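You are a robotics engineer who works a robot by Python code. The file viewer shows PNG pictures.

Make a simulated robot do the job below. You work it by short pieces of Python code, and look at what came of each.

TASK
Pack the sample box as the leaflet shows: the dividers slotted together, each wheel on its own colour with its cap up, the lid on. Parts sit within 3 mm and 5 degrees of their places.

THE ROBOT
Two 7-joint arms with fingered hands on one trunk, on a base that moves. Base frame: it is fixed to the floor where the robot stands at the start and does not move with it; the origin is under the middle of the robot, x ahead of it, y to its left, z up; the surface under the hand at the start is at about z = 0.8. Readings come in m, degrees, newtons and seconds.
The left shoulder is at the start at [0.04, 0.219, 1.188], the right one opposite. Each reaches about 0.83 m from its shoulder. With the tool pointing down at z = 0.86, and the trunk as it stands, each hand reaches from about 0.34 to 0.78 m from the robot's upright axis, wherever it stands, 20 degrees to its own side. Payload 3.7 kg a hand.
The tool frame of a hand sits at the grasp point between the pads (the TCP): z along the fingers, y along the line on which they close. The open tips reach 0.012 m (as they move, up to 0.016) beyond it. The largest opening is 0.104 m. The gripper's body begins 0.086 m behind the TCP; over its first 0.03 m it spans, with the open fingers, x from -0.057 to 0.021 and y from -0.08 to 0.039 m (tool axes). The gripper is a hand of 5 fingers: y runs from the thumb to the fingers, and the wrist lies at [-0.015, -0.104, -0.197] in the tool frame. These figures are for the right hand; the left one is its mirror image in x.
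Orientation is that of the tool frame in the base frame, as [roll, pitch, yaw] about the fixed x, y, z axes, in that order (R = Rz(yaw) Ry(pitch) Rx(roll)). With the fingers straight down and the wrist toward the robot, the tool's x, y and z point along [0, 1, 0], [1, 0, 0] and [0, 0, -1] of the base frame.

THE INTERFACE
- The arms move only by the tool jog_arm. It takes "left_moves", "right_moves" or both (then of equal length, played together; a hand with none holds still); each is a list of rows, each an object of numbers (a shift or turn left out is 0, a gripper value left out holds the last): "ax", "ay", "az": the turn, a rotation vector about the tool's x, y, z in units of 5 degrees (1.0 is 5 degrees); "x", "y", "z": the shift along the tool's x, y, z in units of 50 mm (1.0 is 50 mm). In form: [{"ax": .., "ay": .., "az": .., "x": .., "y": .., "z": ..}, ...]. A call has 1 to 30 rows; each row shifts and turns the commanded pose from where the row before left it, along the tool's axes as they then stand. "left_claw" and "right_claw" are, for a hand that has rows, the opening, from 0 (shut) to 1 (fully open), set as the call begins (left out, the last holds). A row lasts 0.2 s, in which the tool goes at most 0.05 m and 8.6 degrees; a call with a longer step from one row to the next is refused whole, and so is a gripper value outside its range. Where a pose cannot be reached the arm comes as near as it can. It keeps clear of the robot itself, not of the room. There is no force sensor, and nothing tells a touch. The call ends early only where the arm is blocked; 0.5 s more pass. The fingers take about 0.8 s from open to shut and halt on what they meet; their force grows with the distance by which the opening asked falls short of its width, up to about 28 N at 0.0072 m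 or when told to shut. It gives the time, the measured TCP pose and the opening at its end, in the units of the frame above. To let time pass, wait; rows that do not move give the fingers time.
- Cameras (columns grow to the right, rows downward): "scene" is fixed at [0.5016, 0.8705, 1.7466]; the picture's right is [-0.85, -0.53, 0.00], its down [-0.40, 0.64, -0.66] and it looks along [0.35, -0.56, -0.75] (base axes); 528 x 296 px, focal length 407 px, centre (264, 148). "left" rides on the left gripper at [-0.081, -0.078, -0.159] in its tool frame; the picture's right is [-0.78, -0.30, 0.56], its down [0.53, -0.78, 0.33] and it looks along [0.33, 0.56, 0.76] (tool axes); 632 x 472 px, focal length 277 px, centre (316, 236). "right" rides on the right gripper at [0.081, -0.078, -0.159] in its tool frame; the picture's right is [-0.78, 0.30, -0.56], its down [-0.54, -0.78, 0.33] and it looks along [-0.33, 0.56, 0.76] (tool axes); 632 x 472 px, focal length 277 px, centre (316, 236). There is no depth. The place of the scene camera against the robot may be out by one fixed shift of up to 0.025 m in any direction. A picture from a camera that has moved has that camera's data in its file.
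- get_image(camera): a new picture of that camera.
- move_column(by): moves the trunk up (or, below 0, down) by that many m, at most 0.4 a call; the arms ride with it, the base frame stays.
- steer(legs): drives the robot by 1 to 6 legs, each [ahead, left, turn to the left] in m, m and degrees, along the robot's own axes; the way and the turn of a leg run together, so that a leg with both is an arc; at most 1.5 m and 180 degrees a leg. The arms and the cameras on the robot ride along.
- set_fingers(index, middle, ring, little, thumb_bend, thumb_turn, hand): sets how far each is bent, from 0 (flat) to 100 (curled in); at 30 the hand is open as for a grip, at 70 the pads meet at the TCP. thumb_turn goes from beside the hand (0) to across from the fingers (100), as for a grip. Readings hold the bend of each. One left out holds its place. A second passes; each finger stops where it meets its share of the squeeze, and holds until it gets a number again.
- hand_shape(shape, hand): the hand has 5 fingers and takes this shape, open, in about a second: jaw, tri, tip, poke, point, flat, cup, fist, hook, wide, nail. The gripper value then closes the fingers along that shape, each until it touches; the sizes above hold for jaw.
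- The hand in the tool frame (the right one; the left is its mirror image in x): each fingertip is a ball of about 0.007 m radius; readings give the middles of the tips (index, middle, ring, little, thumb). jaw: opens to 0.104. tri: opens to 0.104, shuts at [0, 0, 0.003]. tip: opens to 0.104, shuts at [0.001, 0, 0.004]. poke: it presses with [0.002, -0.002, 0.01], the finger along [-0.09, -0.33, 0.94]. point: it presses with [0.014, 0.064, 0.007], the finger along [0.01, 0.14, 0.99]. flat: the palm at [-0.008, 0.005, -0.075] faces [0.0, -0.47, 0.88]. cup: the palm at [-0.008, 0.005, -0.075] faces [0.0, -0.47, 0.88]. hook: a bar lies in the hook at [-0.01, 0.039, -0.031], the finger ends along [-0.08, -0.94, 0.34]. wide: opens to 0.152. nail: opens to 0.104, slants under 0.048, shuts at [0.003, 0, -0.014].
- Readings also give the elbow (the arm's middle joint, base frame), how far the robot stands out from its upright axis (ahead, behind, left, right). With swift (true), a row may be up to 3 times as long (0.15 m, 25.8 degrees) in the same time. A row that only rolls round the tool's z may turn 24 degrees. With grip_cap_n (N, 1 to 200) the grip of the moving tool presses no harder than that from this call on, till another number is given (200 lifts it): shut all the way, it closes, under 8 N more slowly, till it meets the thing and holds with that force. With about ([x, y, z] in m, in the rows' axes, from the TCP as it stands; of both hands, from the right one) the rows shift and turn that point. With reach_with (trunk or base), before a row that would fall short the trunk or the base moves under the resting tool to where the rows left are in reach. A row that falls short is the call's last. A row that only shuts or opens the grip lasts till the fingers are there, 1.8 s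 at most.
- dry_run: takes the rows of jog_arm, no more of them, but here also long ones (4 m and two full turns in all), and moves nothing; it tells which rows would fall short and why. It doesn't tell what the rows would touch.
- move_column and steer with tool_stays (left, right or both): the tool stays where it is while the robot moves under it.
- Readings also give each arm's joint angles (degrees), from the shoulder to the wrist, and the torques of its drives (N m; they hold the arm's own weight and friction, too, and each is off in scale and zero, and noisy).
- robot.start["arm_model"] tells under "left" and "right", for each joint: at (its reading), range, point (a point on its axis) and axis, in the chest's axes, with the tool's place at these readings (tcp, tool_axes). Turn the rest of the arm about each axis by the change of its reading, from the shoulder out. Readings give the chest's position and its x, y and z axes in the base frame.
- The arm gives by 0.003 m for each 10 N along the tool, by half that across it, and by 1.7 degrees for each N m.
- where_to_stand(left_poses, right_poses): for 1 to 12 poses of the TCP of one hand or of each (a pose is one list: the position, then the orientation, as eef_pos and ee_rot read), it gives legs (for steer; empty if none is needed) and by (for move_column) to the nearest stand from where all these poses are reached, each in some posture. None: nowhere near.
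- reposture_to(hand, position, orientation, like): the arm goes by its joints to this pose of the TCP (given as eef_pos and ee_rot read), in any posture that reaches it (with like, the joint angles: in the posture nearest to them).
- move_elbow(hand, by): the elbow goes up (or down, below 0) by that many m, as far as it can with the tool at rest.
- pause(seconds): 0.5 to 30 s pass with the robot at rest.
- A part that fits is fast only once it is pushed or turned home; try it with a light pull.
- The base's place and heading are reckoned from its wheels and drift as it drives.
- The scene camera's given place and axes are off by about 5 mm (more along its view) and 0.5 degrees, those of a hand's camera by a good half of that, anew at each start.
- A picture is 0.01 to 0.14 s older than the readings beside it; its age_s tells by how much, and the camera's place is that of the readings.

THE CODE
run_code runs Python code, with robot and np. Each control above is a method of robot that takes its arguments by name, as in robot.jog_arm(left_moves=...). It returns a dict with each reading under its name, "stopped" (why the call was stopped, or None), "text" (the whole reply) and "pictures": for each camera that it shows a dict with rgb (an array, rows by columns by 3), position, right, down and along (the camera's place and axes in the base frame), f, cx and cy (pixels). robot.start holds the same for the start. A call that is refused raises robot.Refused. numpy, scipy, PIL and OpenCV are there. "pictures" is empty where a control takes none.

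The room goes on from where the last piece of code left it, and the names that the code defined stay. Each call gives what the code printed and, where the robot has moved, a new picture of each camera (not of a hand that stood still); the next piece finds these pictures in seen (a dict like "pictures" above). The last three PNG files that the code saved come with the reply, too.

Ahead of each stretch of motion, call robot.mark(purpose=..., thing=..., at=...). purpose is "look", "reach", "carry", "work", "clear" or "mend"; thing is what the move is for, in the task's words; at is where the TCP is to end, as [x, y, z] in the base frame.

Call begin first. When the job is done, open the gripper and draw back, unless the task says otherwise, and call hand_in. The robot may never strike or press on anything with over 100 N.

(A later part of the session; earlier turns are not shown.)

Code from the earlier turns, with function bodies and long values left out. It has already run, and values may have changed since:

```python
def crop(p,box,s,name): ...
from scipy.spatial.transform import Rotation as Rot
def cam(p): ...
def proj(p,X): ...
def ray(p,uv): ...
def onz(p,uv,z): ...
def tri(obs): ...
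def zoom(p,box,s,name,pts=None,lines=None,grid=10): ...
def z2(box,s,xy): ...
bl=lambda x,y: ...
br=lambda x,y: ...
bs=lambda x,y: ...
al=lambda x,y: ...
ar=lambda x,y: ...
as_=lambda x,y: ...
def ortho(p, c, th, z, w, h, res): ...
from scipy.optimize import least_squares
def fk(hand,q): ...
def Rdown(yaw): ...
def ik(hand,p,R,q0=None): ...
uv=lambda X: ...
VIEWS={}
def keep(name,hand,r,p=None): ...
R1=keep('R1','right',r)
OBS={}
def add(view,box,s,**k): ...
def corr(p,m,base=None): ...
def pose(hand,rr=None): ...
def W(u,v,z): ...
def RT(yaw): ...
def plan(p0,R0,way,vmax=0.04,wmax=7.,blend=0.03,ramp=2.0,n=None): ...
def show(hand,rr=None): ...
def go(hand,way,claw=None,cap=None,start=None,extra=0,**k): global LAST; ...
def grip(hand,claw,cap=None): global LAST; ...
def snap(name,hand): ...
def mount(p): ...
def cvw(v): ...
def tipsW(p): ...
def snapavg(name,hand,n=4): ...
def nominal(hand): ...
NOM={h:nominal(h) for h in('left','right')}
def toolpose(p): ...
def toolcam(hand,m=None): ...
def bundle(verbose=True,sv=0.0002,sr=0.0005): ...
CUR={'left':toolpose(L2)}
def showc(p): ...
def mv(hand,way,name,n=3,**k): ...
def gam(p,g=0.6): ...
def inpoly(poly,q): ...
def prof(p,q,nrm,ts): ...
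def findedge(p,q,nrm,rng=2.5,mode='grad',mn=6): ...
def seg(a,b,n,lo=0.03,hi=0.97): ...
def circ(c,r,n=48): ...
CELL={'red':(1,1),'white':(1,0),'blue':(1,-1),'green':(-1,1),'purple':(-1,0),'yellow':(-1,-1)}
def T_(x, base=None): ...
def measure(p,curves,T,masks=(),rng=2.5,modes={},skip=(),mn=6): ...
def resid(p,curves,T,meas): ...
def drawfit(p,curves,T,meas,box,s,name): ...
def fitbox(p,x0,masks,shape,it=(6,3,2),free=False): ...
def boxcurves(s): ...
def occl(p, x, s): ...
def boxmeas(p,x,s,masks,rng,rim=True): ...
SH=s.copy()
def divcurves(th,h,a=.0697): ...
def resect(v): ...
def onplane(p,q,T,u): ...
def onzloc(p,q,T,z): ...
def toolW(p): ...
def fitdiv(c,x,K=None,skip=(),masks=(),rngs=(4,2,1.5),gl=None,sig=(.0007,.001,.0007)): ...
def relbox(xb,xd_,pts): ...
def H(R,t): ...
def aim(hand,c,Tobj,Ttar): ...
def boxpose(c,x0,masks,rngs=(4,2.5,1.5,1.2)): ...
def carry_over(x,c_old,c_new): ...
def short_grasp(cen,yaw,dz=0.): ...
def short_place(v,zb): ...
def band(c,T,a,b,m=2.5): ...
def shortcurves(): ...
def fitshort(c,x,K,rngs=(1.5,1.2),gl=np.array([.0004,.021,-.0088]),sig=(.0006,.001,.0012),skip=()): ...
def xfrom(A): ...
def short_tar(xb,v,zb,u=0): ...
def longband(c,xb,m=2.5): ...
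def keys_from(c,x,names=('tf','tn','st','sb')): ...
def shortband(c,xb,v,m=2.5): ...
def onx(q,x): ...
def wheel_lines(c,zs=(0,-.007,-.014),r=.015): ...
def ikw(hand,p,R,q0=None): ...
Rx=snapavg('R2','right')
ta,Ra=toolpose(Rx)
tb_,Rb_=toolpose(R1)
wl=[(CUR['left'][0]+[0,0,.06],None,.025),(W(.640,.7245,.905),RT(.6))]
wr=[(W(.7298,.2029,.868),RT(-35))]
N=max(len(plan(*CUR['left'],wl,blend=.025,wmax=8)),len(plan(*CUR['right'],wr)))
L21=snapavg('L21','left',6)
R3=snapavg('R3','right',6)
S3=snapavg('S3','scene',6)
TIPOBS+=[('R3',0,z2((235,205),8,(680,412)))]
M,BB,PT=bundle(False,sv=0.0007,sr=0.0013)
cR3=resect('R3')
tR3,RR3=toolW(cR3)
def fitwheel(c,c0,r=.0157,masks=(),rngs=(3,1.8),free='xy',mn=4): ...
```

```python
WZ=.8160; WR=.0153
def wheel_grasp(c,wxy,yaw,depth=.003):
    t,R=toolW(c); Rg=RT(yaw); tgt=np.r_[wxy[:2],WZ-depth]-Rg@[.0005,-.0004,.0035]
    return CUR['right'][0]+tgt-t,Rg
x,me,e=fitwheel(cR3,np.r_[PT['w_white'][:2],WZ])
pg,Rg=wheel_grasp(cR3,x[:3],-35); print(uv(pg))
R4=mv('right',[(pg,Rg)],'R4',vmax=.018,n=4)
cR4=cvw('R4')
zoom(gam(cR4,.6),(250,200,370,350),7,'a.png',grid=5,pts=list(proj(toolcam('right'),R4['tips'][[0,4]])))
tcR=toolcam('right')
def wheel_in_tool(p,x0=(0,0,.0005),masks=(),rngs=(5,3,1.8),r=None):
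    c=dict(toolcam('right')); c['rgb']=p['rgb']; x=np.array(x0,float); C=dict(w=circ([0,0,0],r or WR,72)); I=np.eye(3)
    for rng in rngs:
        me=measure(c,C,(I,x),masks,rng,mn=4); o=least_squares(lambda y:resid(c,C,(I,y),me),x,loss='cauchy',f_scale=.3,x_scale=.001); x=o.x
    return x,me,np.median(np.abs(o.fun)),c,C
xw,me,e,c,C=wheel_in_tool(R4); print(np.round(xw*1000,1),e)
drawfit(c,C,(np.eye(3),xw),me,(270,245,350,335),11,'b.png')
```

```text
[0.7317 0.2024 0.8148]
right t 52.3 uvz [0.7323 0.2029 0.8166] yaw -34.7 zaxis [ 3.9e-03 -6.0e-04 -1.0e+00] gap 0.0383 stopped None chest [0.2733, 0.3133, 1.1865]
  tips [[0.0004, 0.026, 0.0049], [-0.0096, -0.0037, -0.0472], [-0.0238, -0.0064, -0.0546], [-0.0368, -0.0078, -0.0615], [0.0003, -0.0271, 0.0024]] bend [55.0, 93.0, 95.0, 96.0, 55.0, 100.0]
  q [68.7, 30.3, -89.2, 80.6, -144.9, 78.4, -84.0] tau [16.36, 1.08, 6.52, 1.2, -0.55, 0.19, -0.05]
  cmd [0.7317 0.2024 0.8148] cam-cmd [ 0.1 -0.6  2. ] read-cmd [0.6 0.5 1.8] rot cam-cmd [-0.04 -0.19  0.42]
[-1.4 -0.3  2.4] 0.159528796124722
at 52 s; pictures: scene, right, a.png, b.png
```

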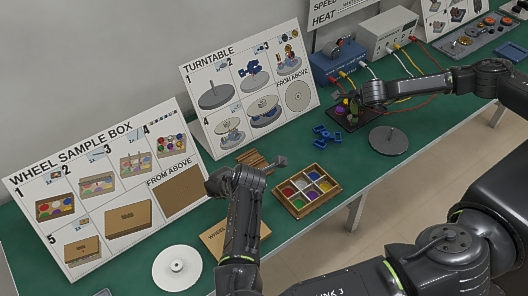

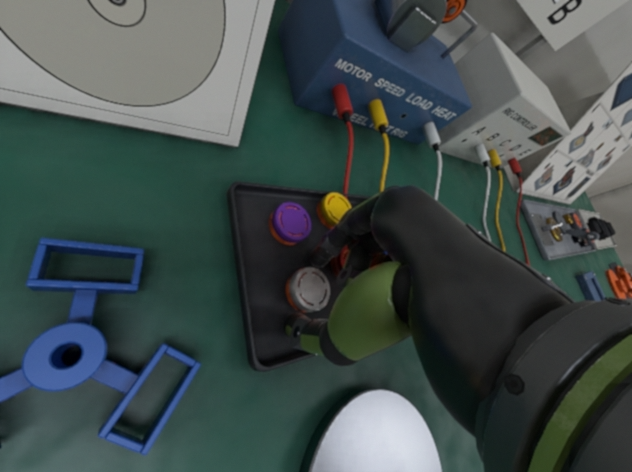

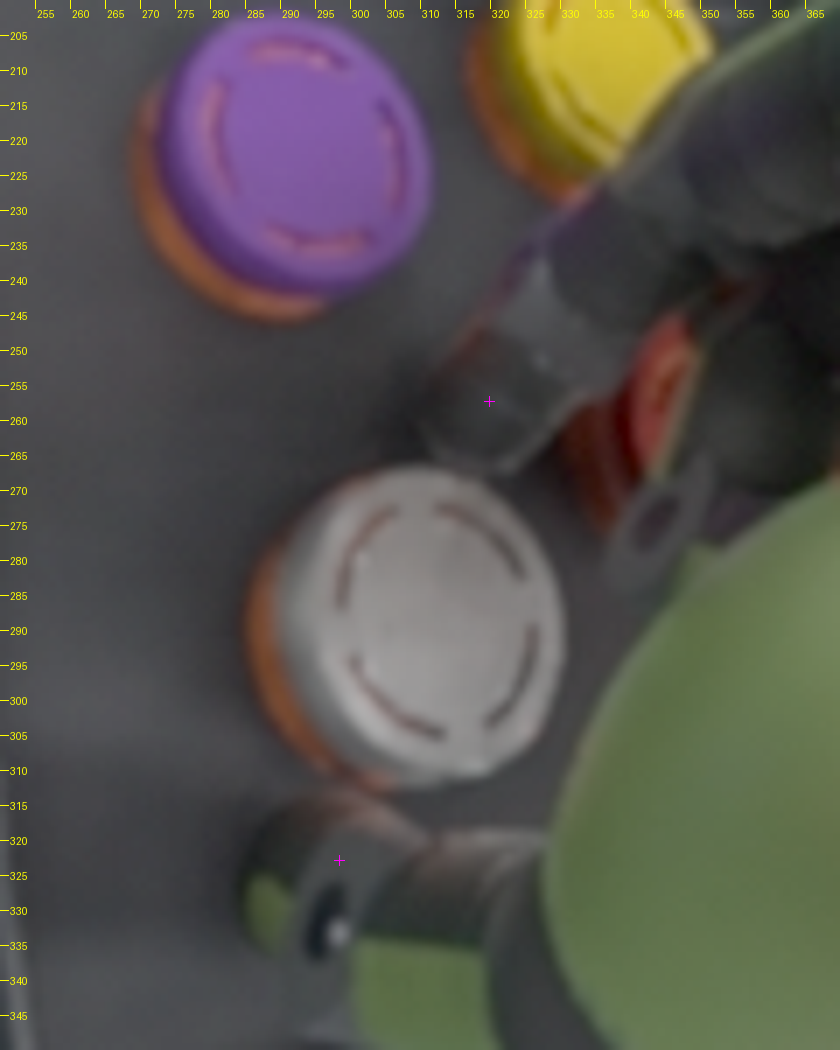

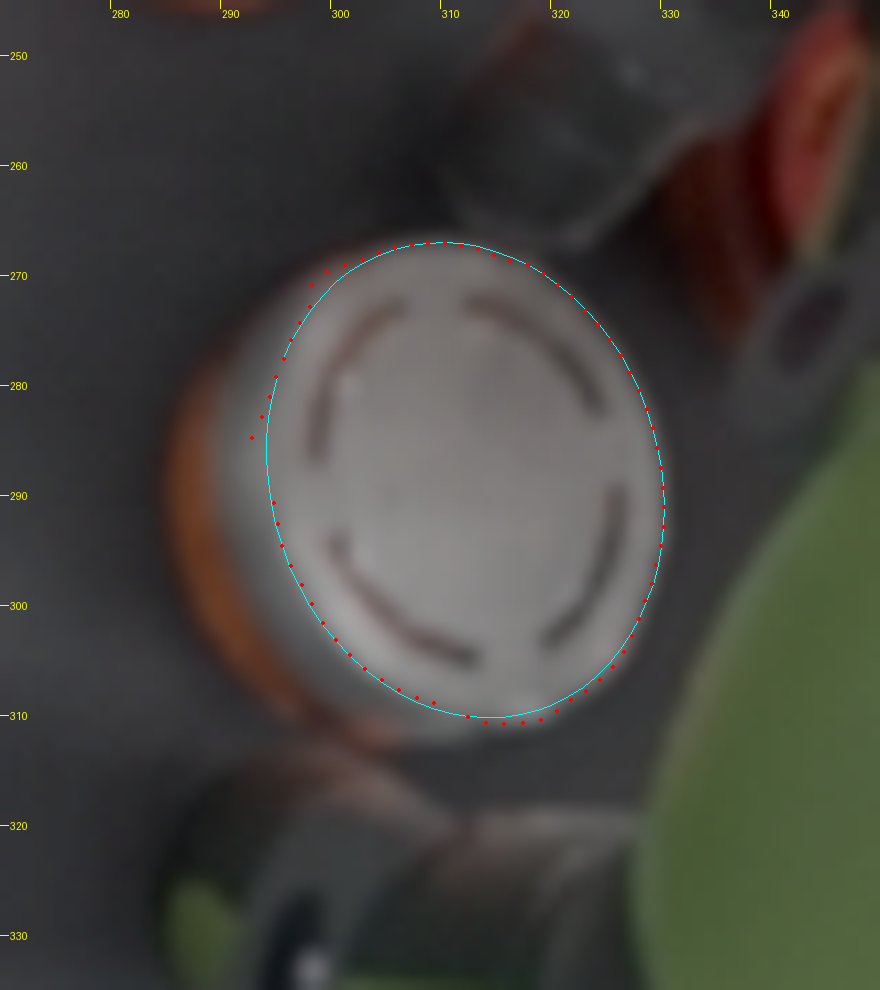

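```python
def ringmeas(c,T,r,rng=2.2,n=90,masks=()):
    R,t=T; X,D=circ([0,0,0],r,n); Xw=X@R.T+t; q=proj(c,Xw); tg=proj(c,Xw+1e-4*D@R.T)-q; tg/=np.linalg.norm(tg,axis=1,keepdims=True); nr=np.stack([tg[:,1],-tg[:,0]],1)
    ts=np.arange(-rng-1.8,rng+1.81,.1); pr=prof(c,q,nr,ts); k=18
    m=np.linalg.norm(pr[:,k:-k]-(pr[:,:-2*k]+pr[:,2*k:])/2,axis=-1)-0.5*np.linalg.norm(pr[:,:-2*k]-pr[:,2*k:],axis=-1); tm=ts[k:-k]
    i=m.argmax(1); mx=m.max(1); ok=(i>2)&(i<len(tm)-3)&(mx>max(2.5,0.35*np.percentile(mx,80)))
    for mk in masks: ok&=~inpoly(mk,q)
    w=np.clip(m-.6*mx[:,None],0,None)*(np.abs(tm[None]-tm[i][:,None])<1.2); tt=(w*tm).sum(1)/(w.sum(1)+1e-9)
    return dict(w=(np.where(ok)[0],(q+tt[:,None]*nr)[ok],nr[ok]))
def ringfit(c,x0,r,free='xyz',rngs=(3,2,1.2),masks=(),R0=np.eye(3)):
    x=np.r_[x0,r,0,0]; idx=dict(xyz=[0,1,2],xyr=[0,1,3],xy=[0,1],xyzt=[0,1,2,4,5])[free]
    TT=lambda z:(Rot.from_rotvec([z[4],z[5],0]).as_matrix()@R0,z[:3])
    for rng in rngs:
        me=ringmeas(c,TT(x),x[3],rng,masks=masks)
        def g(y): z=x.copy(); z[idx]=y; return z
        o=least_squares(lambda y:resid(c,dict(w=circ([0,0,0],g(y)[3],90)),TT(g(y)),me),x[idx],loss='cauchy',f_scale=.25,x_scale=.001); x=g(o.x)
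    return x,me,np.median(np.abs(o.fun))
def incam(p):
    c=dict(toolcam(p['hand'])); c['rgb']=p['rgb']; return c
# both views in the tool frame of R4; the step between them is the commanded one
D=np.linalg.inv(H(R3['cmd'][1],R3['cmd'][0]) if 'cmd' in R3 else H(RT(-35),W(.7298,.2029,.868)))@H(R4['cmd'][1],R4['cmd'][0])
c3t,c4t=incam(R3),incam(R4)
for k in('white','purple'):
    t,R=toolW(cR3); w3=R.T@(np.r_[PT['w_'+k][:2],WZ]-t); w4=(np.linalg.inv(D)@np.r_[w3,1])[:3]
    a,m3,e3=ringfit(c3t,w3,.0119,'xyr'); b,m4,e4=ringfit(c4t,w4,.0119,'xyr'); print(k,np.round(a[:4]*1000,2),np.round(b[:4]*1000,2),e3,e4,len(m3['w'][0]),len(m4['w'][0]))
    o=least_squares(lambda y:np.r_[resid(c4t,dict(w=circ([0,0,0],y[3],90)),(np.eye(3),y[:3]),m4),resid(c3t,dict(w=circ([0,0,0],y[3],90)),(np.eye(3),(D@np.r_[y[:3],1])[:3]),m3)],b[:4],x_scale=.001,loss='cauchy',f_scale=.3)
    print('  joint',np.round(o.x*1000,2),np.median(np.abs(o.fun)))
```

```text
white [ 1.11  1.38 53.72 11.38] [-0.27 -1.27  0.5  11.42] 0.03421455356993758 0.08165722294336758 70 69
  joint [-0.39 -0.85  0.99 11.43] 0.33860204193847276
purple [34.58 39.46 53.85 11.2 ] [33.27 38.5   0.64 12.42] 0.06639450305877552 0.1319406188792347 61 51
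  joint [35.03 34.92 -5.12 11.39] 0.3001968626084508
at 52 s; pictures: none, as the robot has not moved
```

```python
RING=.0114
grip('right',0.0,cap=6)
R5=snapavg('R5','right',4)
a,me,e=ringfit(incam(R5),[-.0003,-.0012,.0005],RING,'xyz'); print(np.round(a*1000,2),e)
a,me,e=ringfit(incam(R5),a[:3],RING,'xyzt',rngs=(1.5,1.2)); print(np.round(a[:3]*1000,2),np.degrees(a[4:]),e)
zoom(gam(R5,.6),(270,240,360,345),9,'a.png',grid=5,pts=list(proj(toolcam('right'),R5['tips'][[0,4]])))
```

```text
right t 53.0 uvz [0.7323 0.2025 0.8168] yaw -34.6 zaxis [ 0.0053 -0.0015 -1.    ] gap 0.0251 stopped None chest [0.2732, 0.3132, 1.1865]
  tips [[0.0003, 0.0204, 0.0051], [-0.0096, -0.0037, -0.0472], [-0.0238, -0.0064, -0.0546], [-0.0368, -0.0078, -0.0615], [0.0004, -0.0211, 0.0028]] bend [58.0, 93.0, 95.0, 96.0, 60.0, 100.0]
  q [68.7, 30.3, -89.1, 80.7, -145.0, 78.5, -84.0] tau [16.13, 0.32, 6.15, 1.54, -0.28, 0.17, -0.04]
[ 0.3  -0.96  0.32 11.4   0.    0.  ] 0.10202970843819106
[ 0.22 -0.91  0.46] [-0.76158188  0.52501289] 0.08750620215894181
at 53 s; pictures: scene, right, a.png
```

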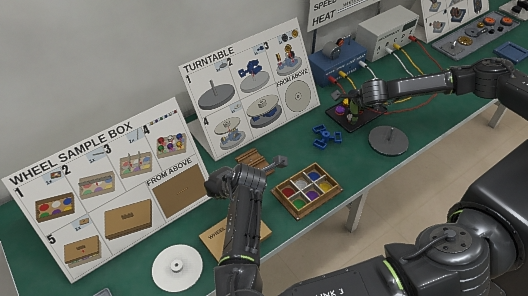

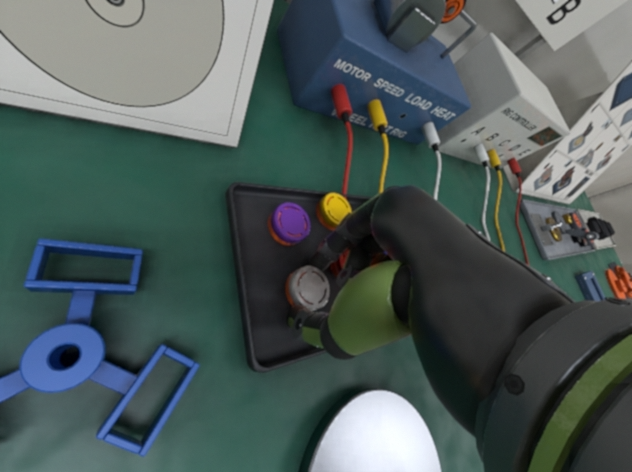

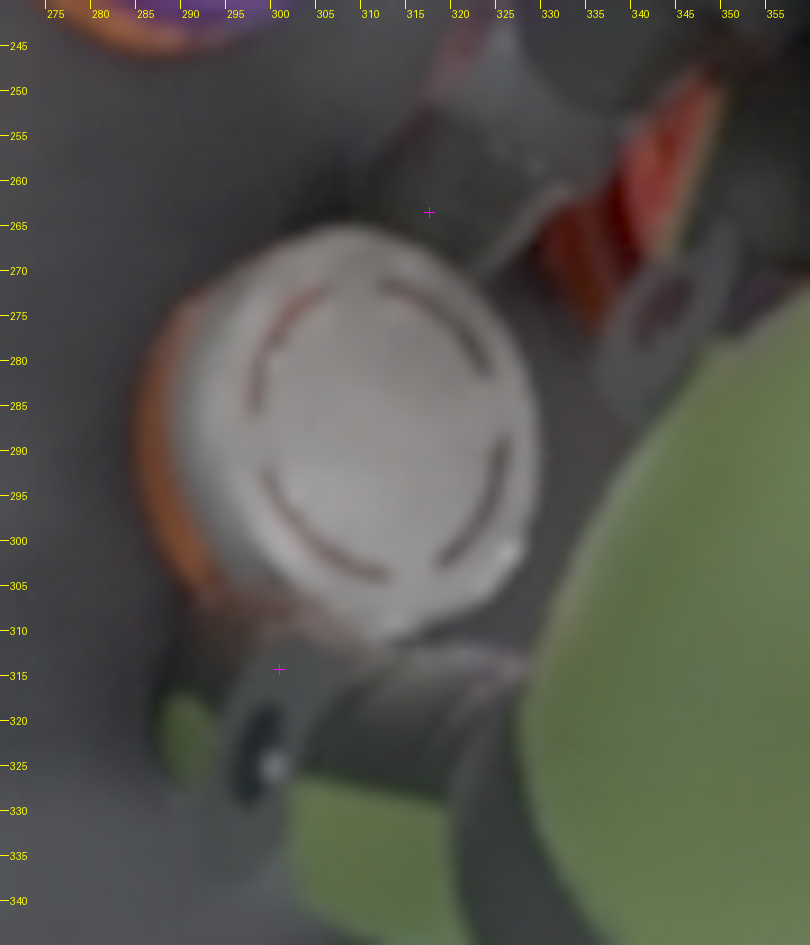

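```python
BOXR=np.r_[W(.5963,.5047,.8057),0,0,np.radians(.55)]
def cellpos(k,xb=None,z=0):
    R,t=T_(BOXR if xb is None else xb); i,j=CELL[k]; return R@[i*.0241,j*.048,z]+t
OFF=W(.0003,0,.0018)   # true minus commanded
def carry_wheel(k,name,top=.044):
    Rp=RT(45.3); pp=cellpos(k,z=top)-Rp@[.0003,-.0009,.0004]-OFF
    robot.mark(purpose='carry',thing=k+' wheel',at=cellpos(k,z=.03).tolist())
    p0=CUR['right'][0]; up=np.r_[p0[:2],.868]; over=np.r_[pp[:2]+(p0[:2]-pp[:2])/np.linalg.norm(p0[:2]-pp[:2])*.008,.868]
    return mv('right',[(up,None,.02),(over,Rp),(pp,Rp,.015)],name,n=6,blend=.025,wmax=8)
R6=carry_wheel('white','R6')
a,me,e=ringfit(incam(R6),[.0003,-.001,.0004],RING,'xyz'); print(np.round(a*1000,2),e)
a,me,e=ringfit(incam(R6),a[:3],RING,'xyzt',rngs=(1.5,1.2)); print(np.round(a[:3]*1000,2),np.degrees(a[4:]),e)
Rb,tb=T_(BOXR)
zoom(gam(cvw('R6'),.6),(150,170,430,400),4,'a.png',lines=[c[0]@Rb.T+tb for c in boxcurves(SH).values()])
```

```text
right t 56.6 uvz [0.6202 0.5045 0.8499] yaw 45.4 zaxis [ 0.0062  0.0013 -1.    ] gap 0.0252 stopped None chest [0.2732, 0.313, 1.1868]
  tips [[0.0003, 0.0199, 0.0036], [-0.0093, -0.0021, -0.0583], [-0.025, -0.0043, -0.0655], [-0.0366, -0.0058, -0.0701], [0.0004, -0.0211, 0.0028]] bend [60.0, 100.0, 100.0, 100.0, 60.0, 100.0]
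  q [74.3, 10.6, -95.7, 87.7, -131.5, 51.8, -134.6] tau [16.44, -1.87, 7.69, 1.46, -0.46, -0.45, 0.03]
  cmd [0.6209 0.5054 0.8483] cam-cmd [-0.9 -0.5  0.8] read-cmd [-0.7 -0.9  1.6] rot cam-cmd [ 0.08 -0.37  0.23]
[ 0.15 -1.31  0.68 11.4   0.    0.  ] 0.12306944680594477
[-0.47 -0.74  1.97] [-1.62946039 -0.88014545] 0.09638228160337836
at 57 s; pictures: scene, right, a.png
```

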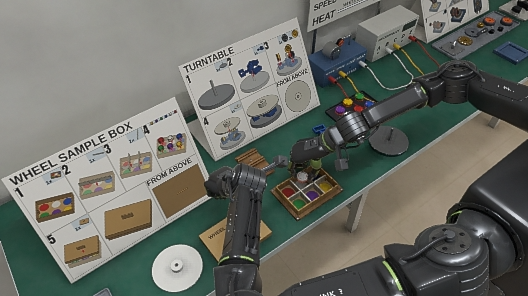

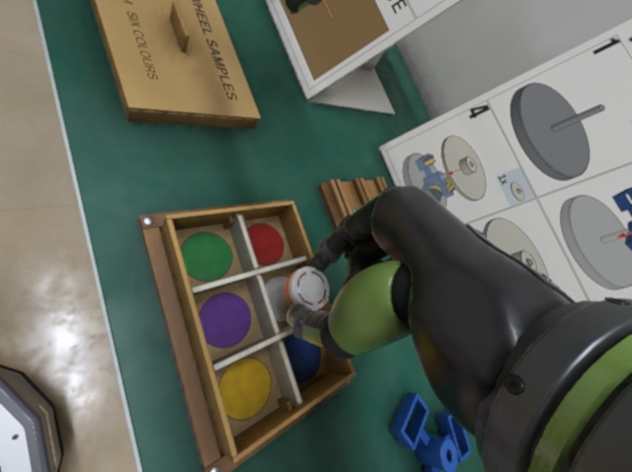

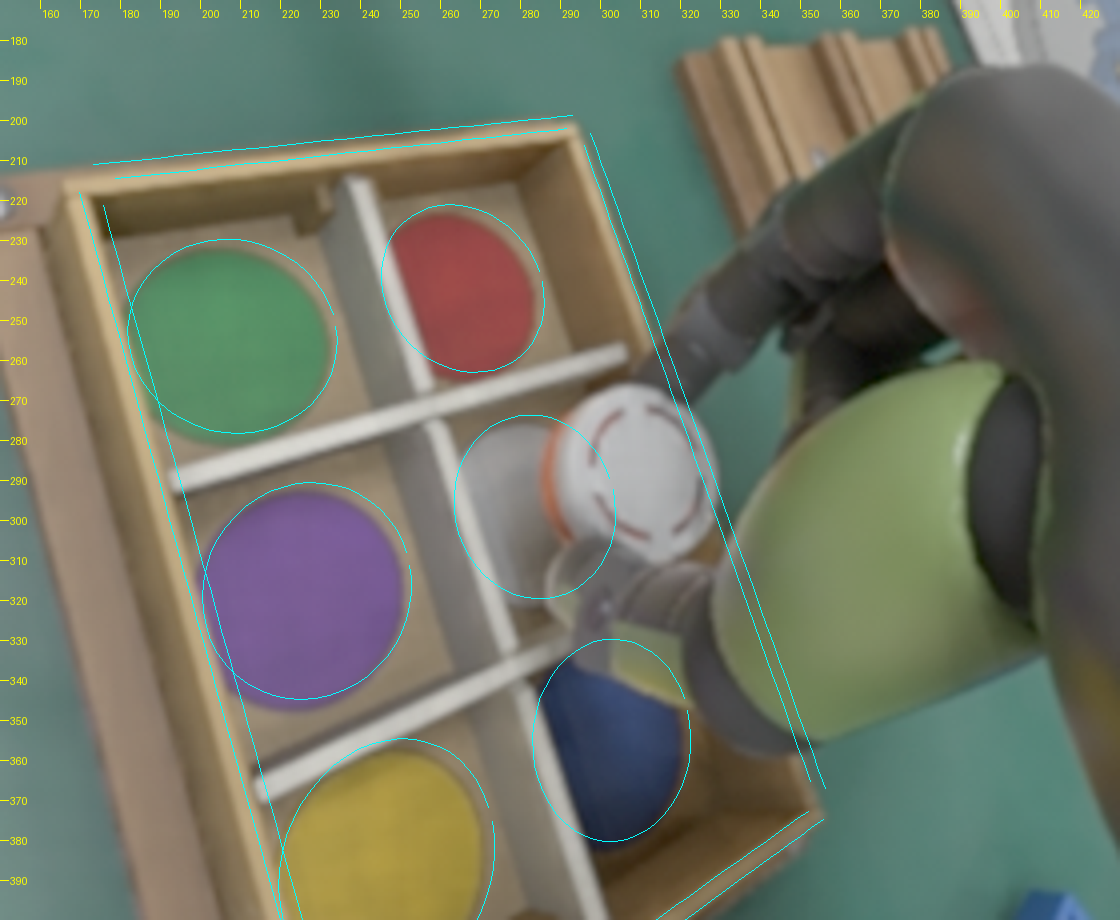

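```python
HANDR=[(632,180),(385,180),(335,225),(305,262),(282,275),(281,320),(292,343),(330,362),(420,345),(480,472),(632,472)]
def boxposeR(c,x0,extra=(),rngs=(6,3.5,2,1.5,1.5)):
    x=np.array(x0,float); C=boxcurves(SH)
    for rng in rngs:
        m=2.5 if rng<3 else 4
        gm=[longband(c,x,m),shortband(c,x,-.0238,m),shortband(c,x,.024,m)]
        me=boxmeas(c,x,SH,[HANDR]+list(extra),rng,rim=rng<3)
        for k in CELL:
            if k in me:
                i,e,n=me[k]; ok=np.ones(len(i),bool)
                for g in gm: ok&=~inpoly(g,e)
                me[k]=(i[ok],e[ok],n[ok])
        o=least_squares(lambda y:np.r_[resid(c,C,T_(y),me),y[3:5]/.002],x,loss='cauchy',f_scale=.3 if rng<3 else 1,x_scale=.001); x=o.x
    print('box',uv(x[:3]),np.round(uv(np.degrees(x[3:])),2),'med',np.median(np.abs(o.fun)).round(3),len(o.fun)); return x,me
cR6=cvw('R6'); xr6,me=boxposeR(cR6,BOXR)
drawfit(cR6,boxcurves(SH),T_(xr6),me,(130,185,380,472),4,'a.png')
def tool2box(c,xb,pts):
    t,R=toolW(c); Rb,tb=T_(xb); return (np.array(pts)@R.T+t-tb)@Rb
wt=np.array([.00015,-.0013,.0007])
print(np.round(tool2box(cR6,xr6,[wt,R6['tips'][0],R6['tips'][4]])*1000,2))
```

```text
box [0.595  0.5036 0.8032] [-0.06  0.15  0.68] med 0.15 381
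[[ 24.     0.06  45.26]
 [ 38.95  15.13  42.54]
 [  9.81 -13.72  43.  ]]
at 57 s; pictures: a.png
```

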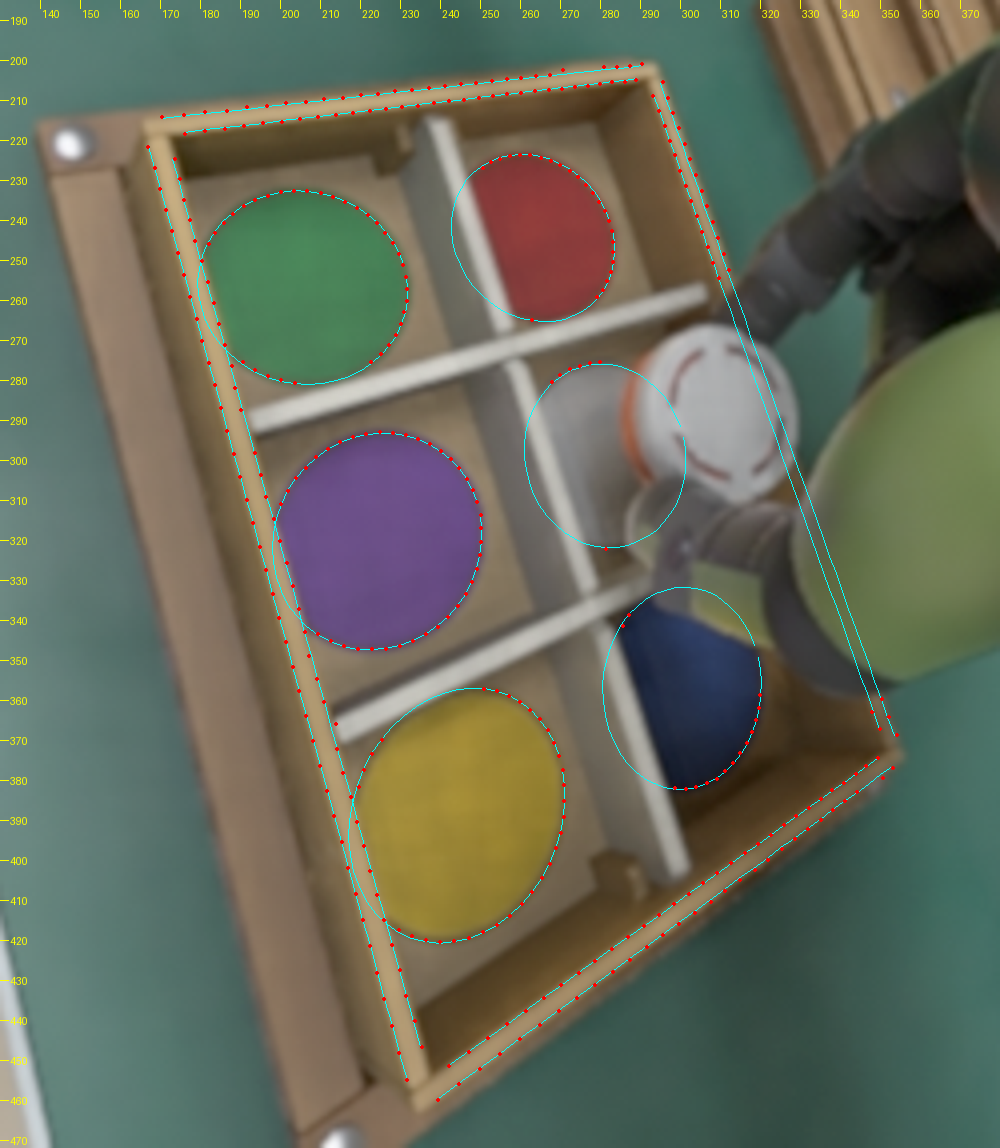

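```python
def set_wheel(k,c,xb,wt,p,ballz=.026,bias=(0,0)):
    i,j=CELL[k]; b=tool2box(c,xb,[wt,(p['tips'][0]+p['tips'][4])/2]); Rb,tb=T_(xb)
    d=np.array([i*.0241+bias[0]-b[0,0],j*.048+bias[1]-b[0,1],ballz-(b[0,2]-.003)]); print('step',np.round(d*1000,1))
    p0=CUR['right'][0]; p1=p0+Rb@d
    mv('right',[(p0+Rb@(d*[1,1,.35]),None),(p1,None)],None,vmax=.009,blend=.003)
set_wheel('white',cR6,xr6,wt,R6)
R7=snapavg('R7','right',4); cR7=cvw('R7'); xr7,me=boxposeR(cR7,xr6)
a,me,e=ringfit(incam(R7),wt,RING,'xy'); print(np.round(a*1000,2),e)
print(np.round(tool2box(cR7,xr7,[a[:3],R7['tips'][0],R7['tips'][4]])*1000,2))
zoom(gam(R7,.6),(250,220,370,350),7,'a.png',grid=5)
```

```text
step [  0.1  -0.1 -16.3]
right t 57.9 uvz [0.6193 0.5054 0.8337] yaw 45.3 zaxis [ 0.0049  0.     -1.    ] gap 0.0252 stopped None chest [0.2732, 0.313, 1.1868]
  tips [[0.0003, 0.0199, 0.0036], [-0.0093, -0.0021, -0.0583], [-0.025, -0.0043, -0.0655], [-0.0366, -0.0058, -0.0701], [0.0004, -0.0211, 0.0028]] bend [60.0, 100.0, 100.0, 100.0, 60.0, 100.0]
  q [72.7, 10.2, -96.6, 86.3, -132.9, 50.6, -134.4] tau [16.18, -2.11, 7.48, 1.14, -0.27, -0.51, -0.07]
box [0.5936 0.5027 0.8037] [-0.1   0.25  0.58] med 0.16 366
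[ 0.12 -1.28  0.7  11.4   0.    0.  ] 0.12019155803524936
[[ 23.87   0.61  28.52]
 [ 38.78  15.68  25.74]
 [  9.64 -13.17  26.3 ]]
at 58 s; pictures: scene, right, a.png
```

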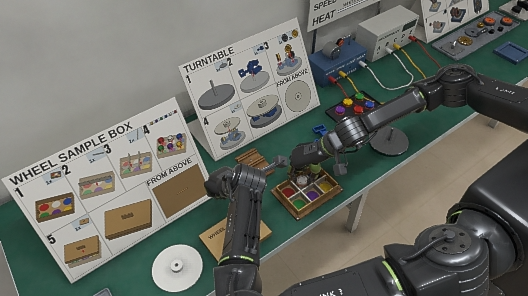

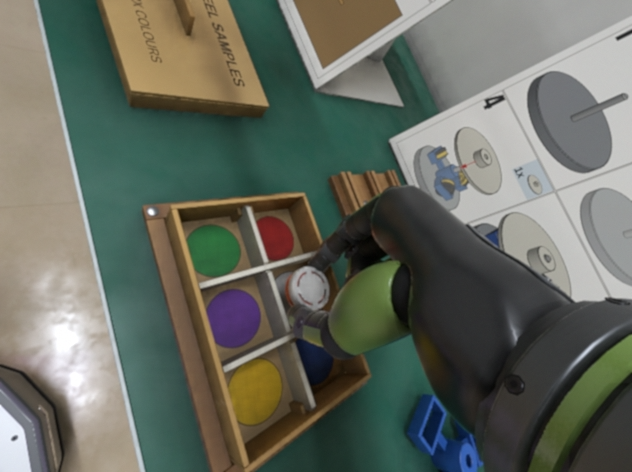

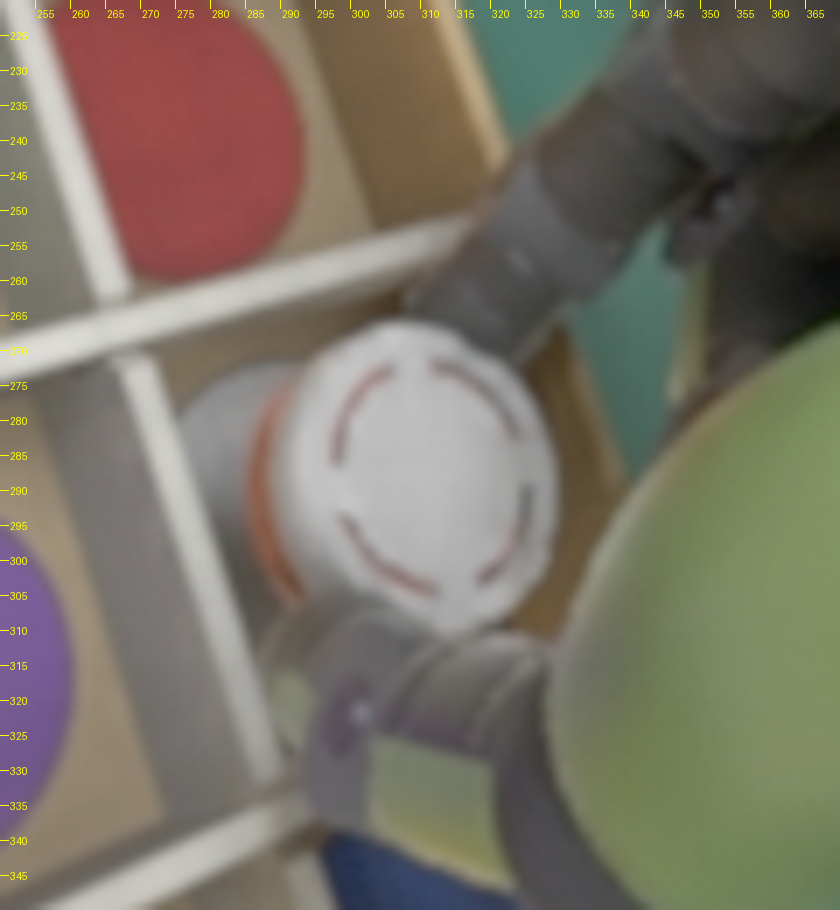

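```python
robot.mark(purpose='clear',thing='white wheel',at=(CUR['right'][0]+[0,0,.035]).tolist())
grip('right',0.32)
R8=snapavg('R8','right',5); cR8=cvw('R8'); xr8,me=boxposeR(cR8,xr7)
def landed(c,xb,k,name='a.png',guess=(0,0),masks=()):
    Rb,tb=T_(xb); i,j=CELL[k]; c0=np.array([i*.0241,j*.048,.012])
    x,me,e=ringfit(c,Rb@(c0+np.r_[guess,0])+tb,RING,'xy',rngs=(4,2.5,1.5,1.2),masks=masks); d=Rb.T@(x[:3]-tb)-c0
    print(k,'offset mm',np.round(d[:2]*1000,2),'med',round(e,3),len(me['w'][0]))
    q=proj(c,x[:3]).astype(int)
    if name: drawfit(c,dict(w=circ([0,0,0],RING,90)),(np.eye(3),x[:3]),me,(q[0]-45,q[1]-45,q[0]+45,q[1]+45),9,name)
    return d
landed(cR8,xr8,'white')
```

```text
right t 59.5 uvz [0.6198 0.5056 0.8336] yaw 45.4 zaxis [ 0.0049  0.     -1.    ] gap 0.0345 stopped None chest [0.2732, 0.313, 1.1868]
  tips [[0.0007, 0.022, 0.0038], [-0.0084, -0.0016, -0.0584], [-0.025, -0.0043, -0.0655], [-0.0366, -0.0058, -0.0701], [0.0, -0.0235, 0.002]] bend [58.0, 100.0, 100.0, 100.0, 56.0, 100.0]
  q [72.8, 10.1, -96.6, 86.2, -132.8, 50.5, -134.6] tau [16.73, -1.74, 7.59, 1.6, -0.26, -0.44, -0.01]
box [0.5935 0.5025 0.804 ] [-0.11  0.24  0.37] med 0.167 367
white offset mm [-0.51  0.86] med 0.084 59
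at 60 s; pictures: scene, right, a.png
```

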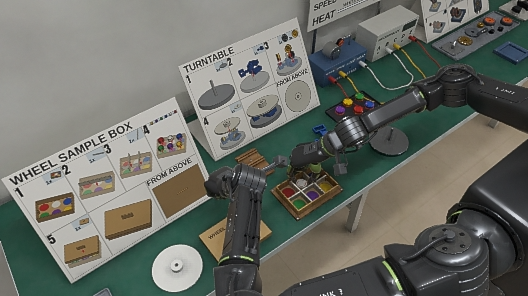

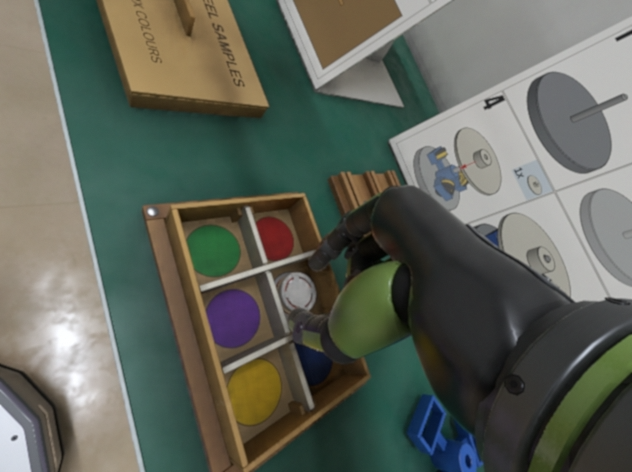

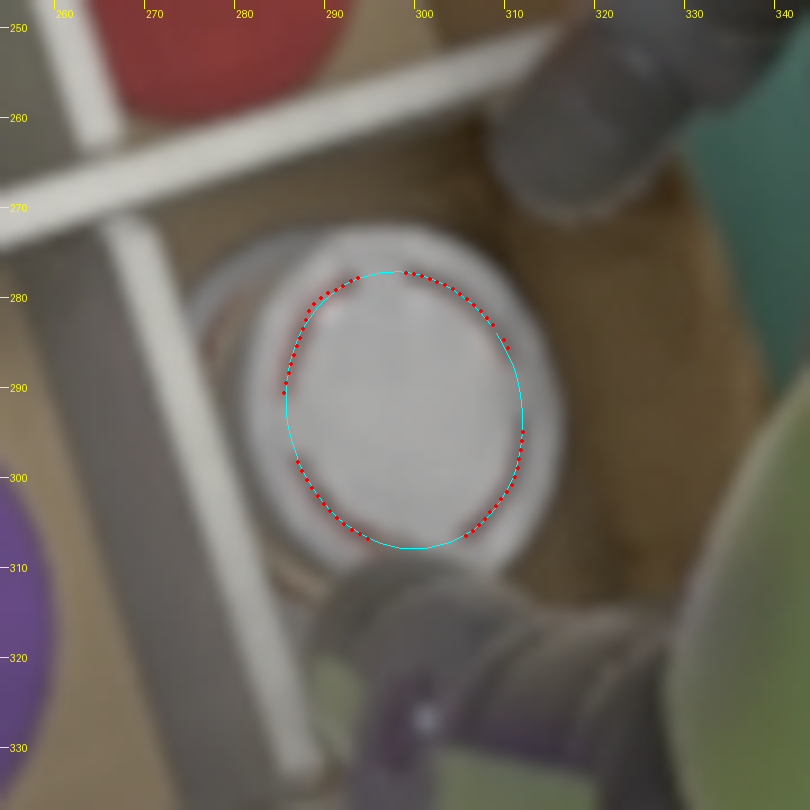

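```python
def to_wheel(k,yaw,name,z=.842):
    w=PT['w_'+k]; pg=np.r_[w[:2],0]+W(.0007,-.0004,z); Rg=RT(yaw)
    robot.mark(purpose='reach',thing=k+' wheel',at=[float(w[0]),float(w[1]),.8165])
    p0=CUR['right'][0]; up=np.r_[p0[:2],.870]; over=np.r_[pg[:2]+(p0[:2]-pg[:2])/np.linalg.norm(p0[:2]-pg[:2])*.008,.870]
    p=mv('right',[(up,None,.02),(over,Rg),(pg,Rg,.02)],name,n=6,blend=.025,wmax=8); return p
def find_wheel(p,k,ztool=None,name='a.png',g=None):
    c=incam(p); R=p['cmd'][1]; t=p['cmd'][0]+OFF
    w=R.T@(np.r_[PT['w_'+k][:2],WZ]-t) if g is None else g
    C=dict(w=circ([0,0,0],WR,72)); x=w.copy()
    for rng in(5,3,2):
        me=measure(c,C,(np.eye(3),x),[],rng,mn=4); o=least_squares(lambda y:resid(c,C,(np.eye(3),np.r_[y,x[2]]),me),x[:2],loss='cauchy',f_scale=.4,x_scale=.001); x[:2]=o.x
    a,mr,e=ringfit(c,x,RING,'xy',rngs=(1.8,1.2)); b,_,e2=ringfit(c,a[:3],RING,'xyz',rngs=(1.2,))
    print(k,'expected',np.round(w*1000,1),'edge',np.round(x*1000,1),'ring',np.round(a[:3]*1000,1),round(e,2),len(mr['w'][0]),'free z',np.round(b[:3]*1000,1),round(e2,2))
    q=proj(c,a[:3]).astype(int); drawfit(gam(c,.8),dict(w=circ([0,0,0],RING,90),e=circ([0,0,0],WR,90)),(np.eye(3),a[:3]),mr,(q[0]-70,q[1]-70,q[0]+70,q[1]+70),7,name)
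    return a[:3]
R9=to_wheel('purple',-35,'R9'); wp_=find_wheel(R9,'purple')
```

```text
right t 63.4 uvz [0.7799 0.2083 0.844 ] yaw -34.8 zaxis [ 0.0034  0.0019 -1.    ] gap 0.0347 stopped None chest [0.2733, 0.3132, 1.1872]
  tips [[0.0001, 0.0237, 0.0034], [-0.0081, -0.0042, -0.047], [-0.0238, -0.0072, -0.055], [-0.0359, -0.008, -0.0624], [-0.0007, -0.0254, 0.0025]] bend [56.0, 93.0, 95.0, 96.0, 57.0, 100.0]
  q [72.5, 24.2, -87.7, 67.8, -141.0, 75.5, -91.4] tau [18.48, -0.5, 6.38, 0.93, -0.77, 0.0, 0.02]
  cmd [0.7818 0.2069 0.842 ] cam-cmd [-1.5 -0.6  1.6] read-cmd [-1.9  1.4  2. ] rot cam-cmd [-0.12 -0.12  0.21]
purple expected [-0.2 -1.  27.8] edge [ 0.5  0.2 27.8] ring [ 0.3  0.5 27.8] 0.14 64 free z [-0.7  1.4 29.9] 0.16
at 63 s; pictures: scene, right, a.png
```

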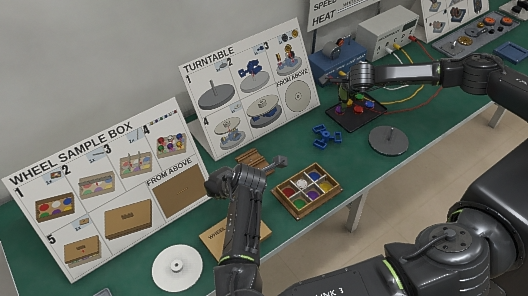

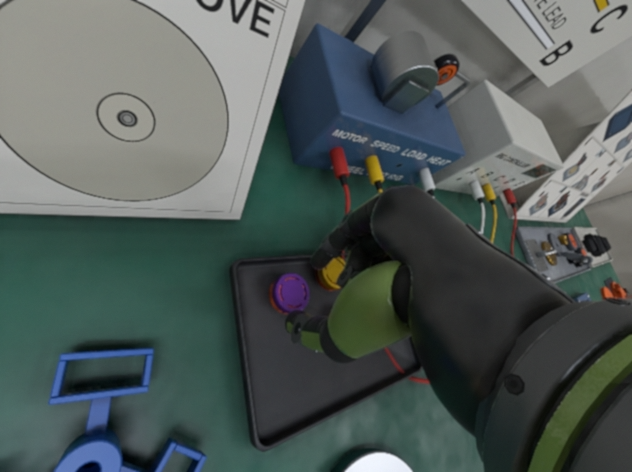

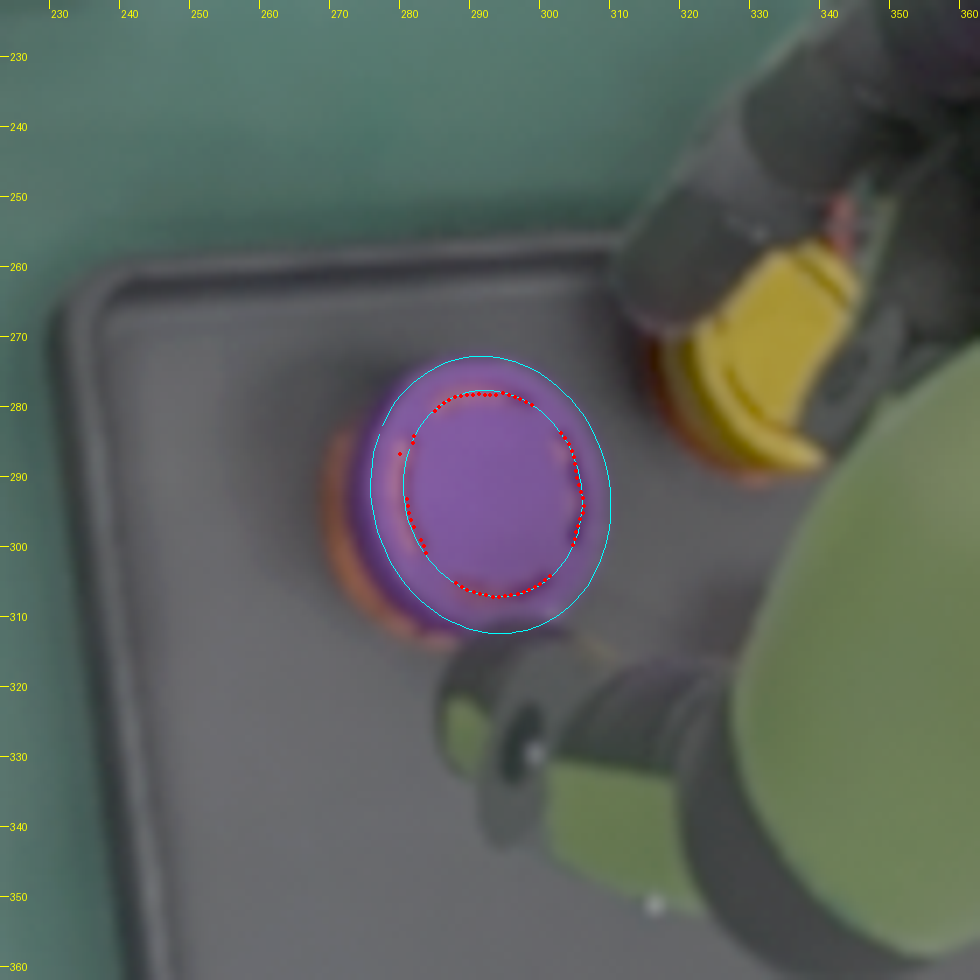

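```python
def pick_wheel(k,w,name):
    R=CUR['right'][1]; pg=CUR['right'][0]+R@(w-np.array([.0003,-.0008,.0003]))
    mv('right',[(pg,None)],None,claw=.37,vmax=.013)
    grip('right',0.0,cap=6)
    p=snapavg(name,'right',4); return p
def held(p,name=None,g=(.0003,-.001,.0005)):
    c=incam(p); a,me,e=ringfit(c,g,RING,'xy',rngs=(2.5,1.5,1.2)); b,mb,e2=ringfit(c,a[:3],RING,'xyz',rngs=(1.2,1.2)); t,_,e3=ringfit(c,b[:3],RING,'xyzt',rngs=(1.2,))
    print('held',np.round(a[:3]*1000,1),round(e,2),len(me['w'][0]),'free z',np.round(b[:3]*1000,1),round(e2,2),'tilt',np.round(np.degrees(t[4:]),1),'tips mid',np.round((p['tips'][0]+p['tips'][4])*500,1))
    if name: drawfit(gam(c,.8),dict(w=circ([0,0,0],RING,90),e=circ([0,0,0],WR,90)),(np.eye(3),a[:3]),me,(265,245,355,335),9,name)
    return a[:3],b[:3]
R10=pick_wheel('purple',wp_,'R10'); held(R10,'a.png')
```

```text
right t 64.7 uvz [0.7821 0.2073 0.8166] yaw -34.8 zaxis [ 0.0034  0.0019 -1.    ] gap 0.0383 stopped None chest [0.2732, 0.3133, 1.1872]
  tips [[0.0, 0.0263, 0.0046], [-0.0081, -0.0045, -0.0463], [-0.0238, -0.0072, -0.055], [-0.0359, -0.008, -0.0624], [-0.0001, -0.0269, 0.003]] bend [55.0, 93.0, 95.0, 96.0, 56.0, 100.0]
  q [70.3, 22.6, -88.6, 63.8, -142.3, 72.0, -90.9] tau [18.1, -0.13, 6.12, 0.71, -0.51, -0.08, -0.06]
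right t 65.4 uvz [0.782  0.2077 0.8171] yaw -34.6 zaxis [ 2.4e-03  4.0e-04 -1.0e+00] gap 0.0246 stopped None chest [0.2729, 0.3136, 1.1872]
  tips [[0.0005, 0.0202, 0.0043], [-0.0081, -0.0045, -0.0463], [-0.0238, -0.0072, -0.055], [-0.0359, -0.008, -0.0624], [-0.0002, -0.0224, 0.0038]] bend [59.0, 93.0, 95.0, 96.0, 60.0, 100.0]
  q [70.3, 22.6, -88.6, 63.7, -142.2, 72.0, -91.0] tau [17.67, 0.72, 5.62, 0.68, -0.58, 0.08, -0.06]
held [ 0.5 -1.6  0.5] 0.2 62 free z [-0.2 -0.9  1.8] 0.12 tilt [-0.3  1.9] tips mid [ 0.2 -1.1  4. ]
at 65 s; pictures: scene, right, a.png
```

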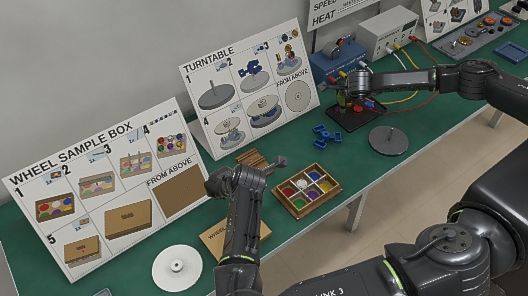

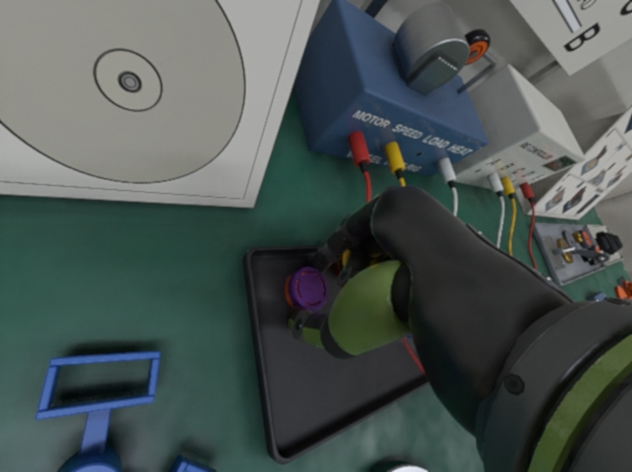

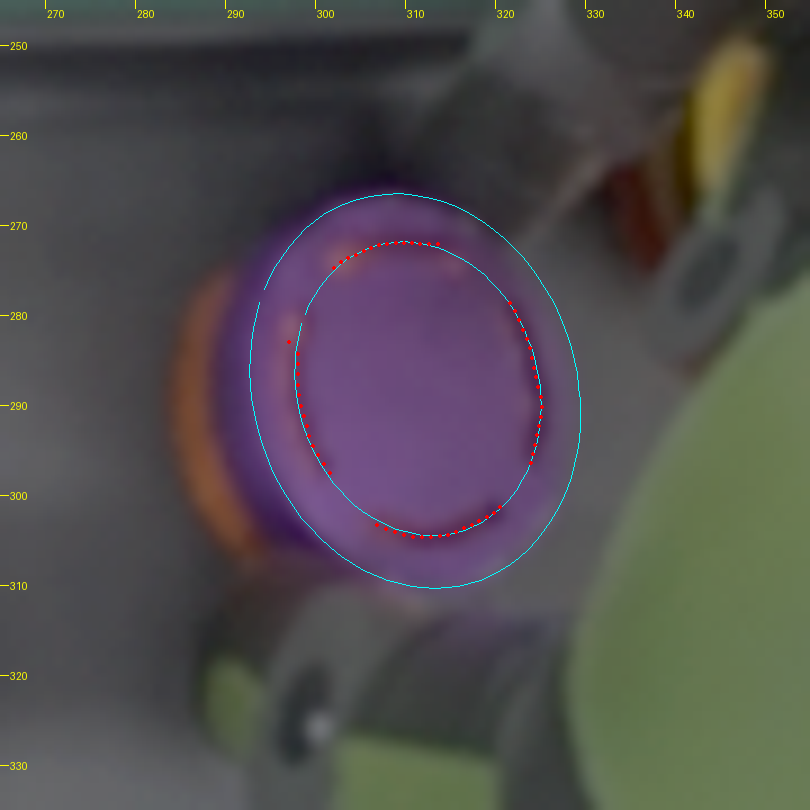

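```python
def over_cell(k,name,xprev):
    p=carry_wheel(k,name,top=.043); c=cvw(name); xb,me=boxposeR(c,xprev)
    a,b=held(p,'a.png'); i,j=CELL[k]
    print('offset',np.round((tool2box(c,xb,[a,b])-[i*.0241,j*.048,0])*1000,2))
    drawfit(c,boxcurves(SH),T_(xb),me,(100,100,472,472),3,'b.png')
    return p,c,xb,a
p,c,xr,wt=over_cell('purple','R11',xr8)
```

```text
right t 69.3 uvz [0.572  0.5032 0.8491] yaw 45.3 zaxis [ 0.0012  0.0012 -1.    ] gap 0.0241 stopped None chest [0.2737, 0.3148, 1.1862]
  tips [[0.0001, 0.019, 0.0039], [-0.0074, -0.0016, -0.0585], [-0.0248, -0.0047, -0.0661], [-0.0371, -0.0049, -0.0707], [-0.0004, -0.0206, 0.0032]] bend [60.0, 100.0, 100.0, 100.0, 61.0, 100.0]
  q [73.5, 12.1, -97.4, 98.0, -137.6, 57.0, -125.3] tau [15.38, -1.96, 7.75, 1.31, -0.51, -0.45, -0.01]
  cmd [0.5727 0.5049 0.8473] cam-cmd [-0.9 -1.4  0.7] read-cmd [-0.8 -1.7  1.8] rot cam-cmd [-0.04 -0.02  0.05]
box [0.5948 0.5018 0.8034] [-0.23  0.53  0.62] med 0.199 251
held [ 1.  -1.5  0.5] 0.17 66 free z [ 1.3 -1.7 -0. ] 0.19 tilt [-0.3 -2.8] tips mid [-0.2 -0.8  3.6]
offset [[-0.99  1.47 43.88]
 [-1.36  1.47 44.38]]
at 69 s; pictures: scene, right, a.png, b.png
```

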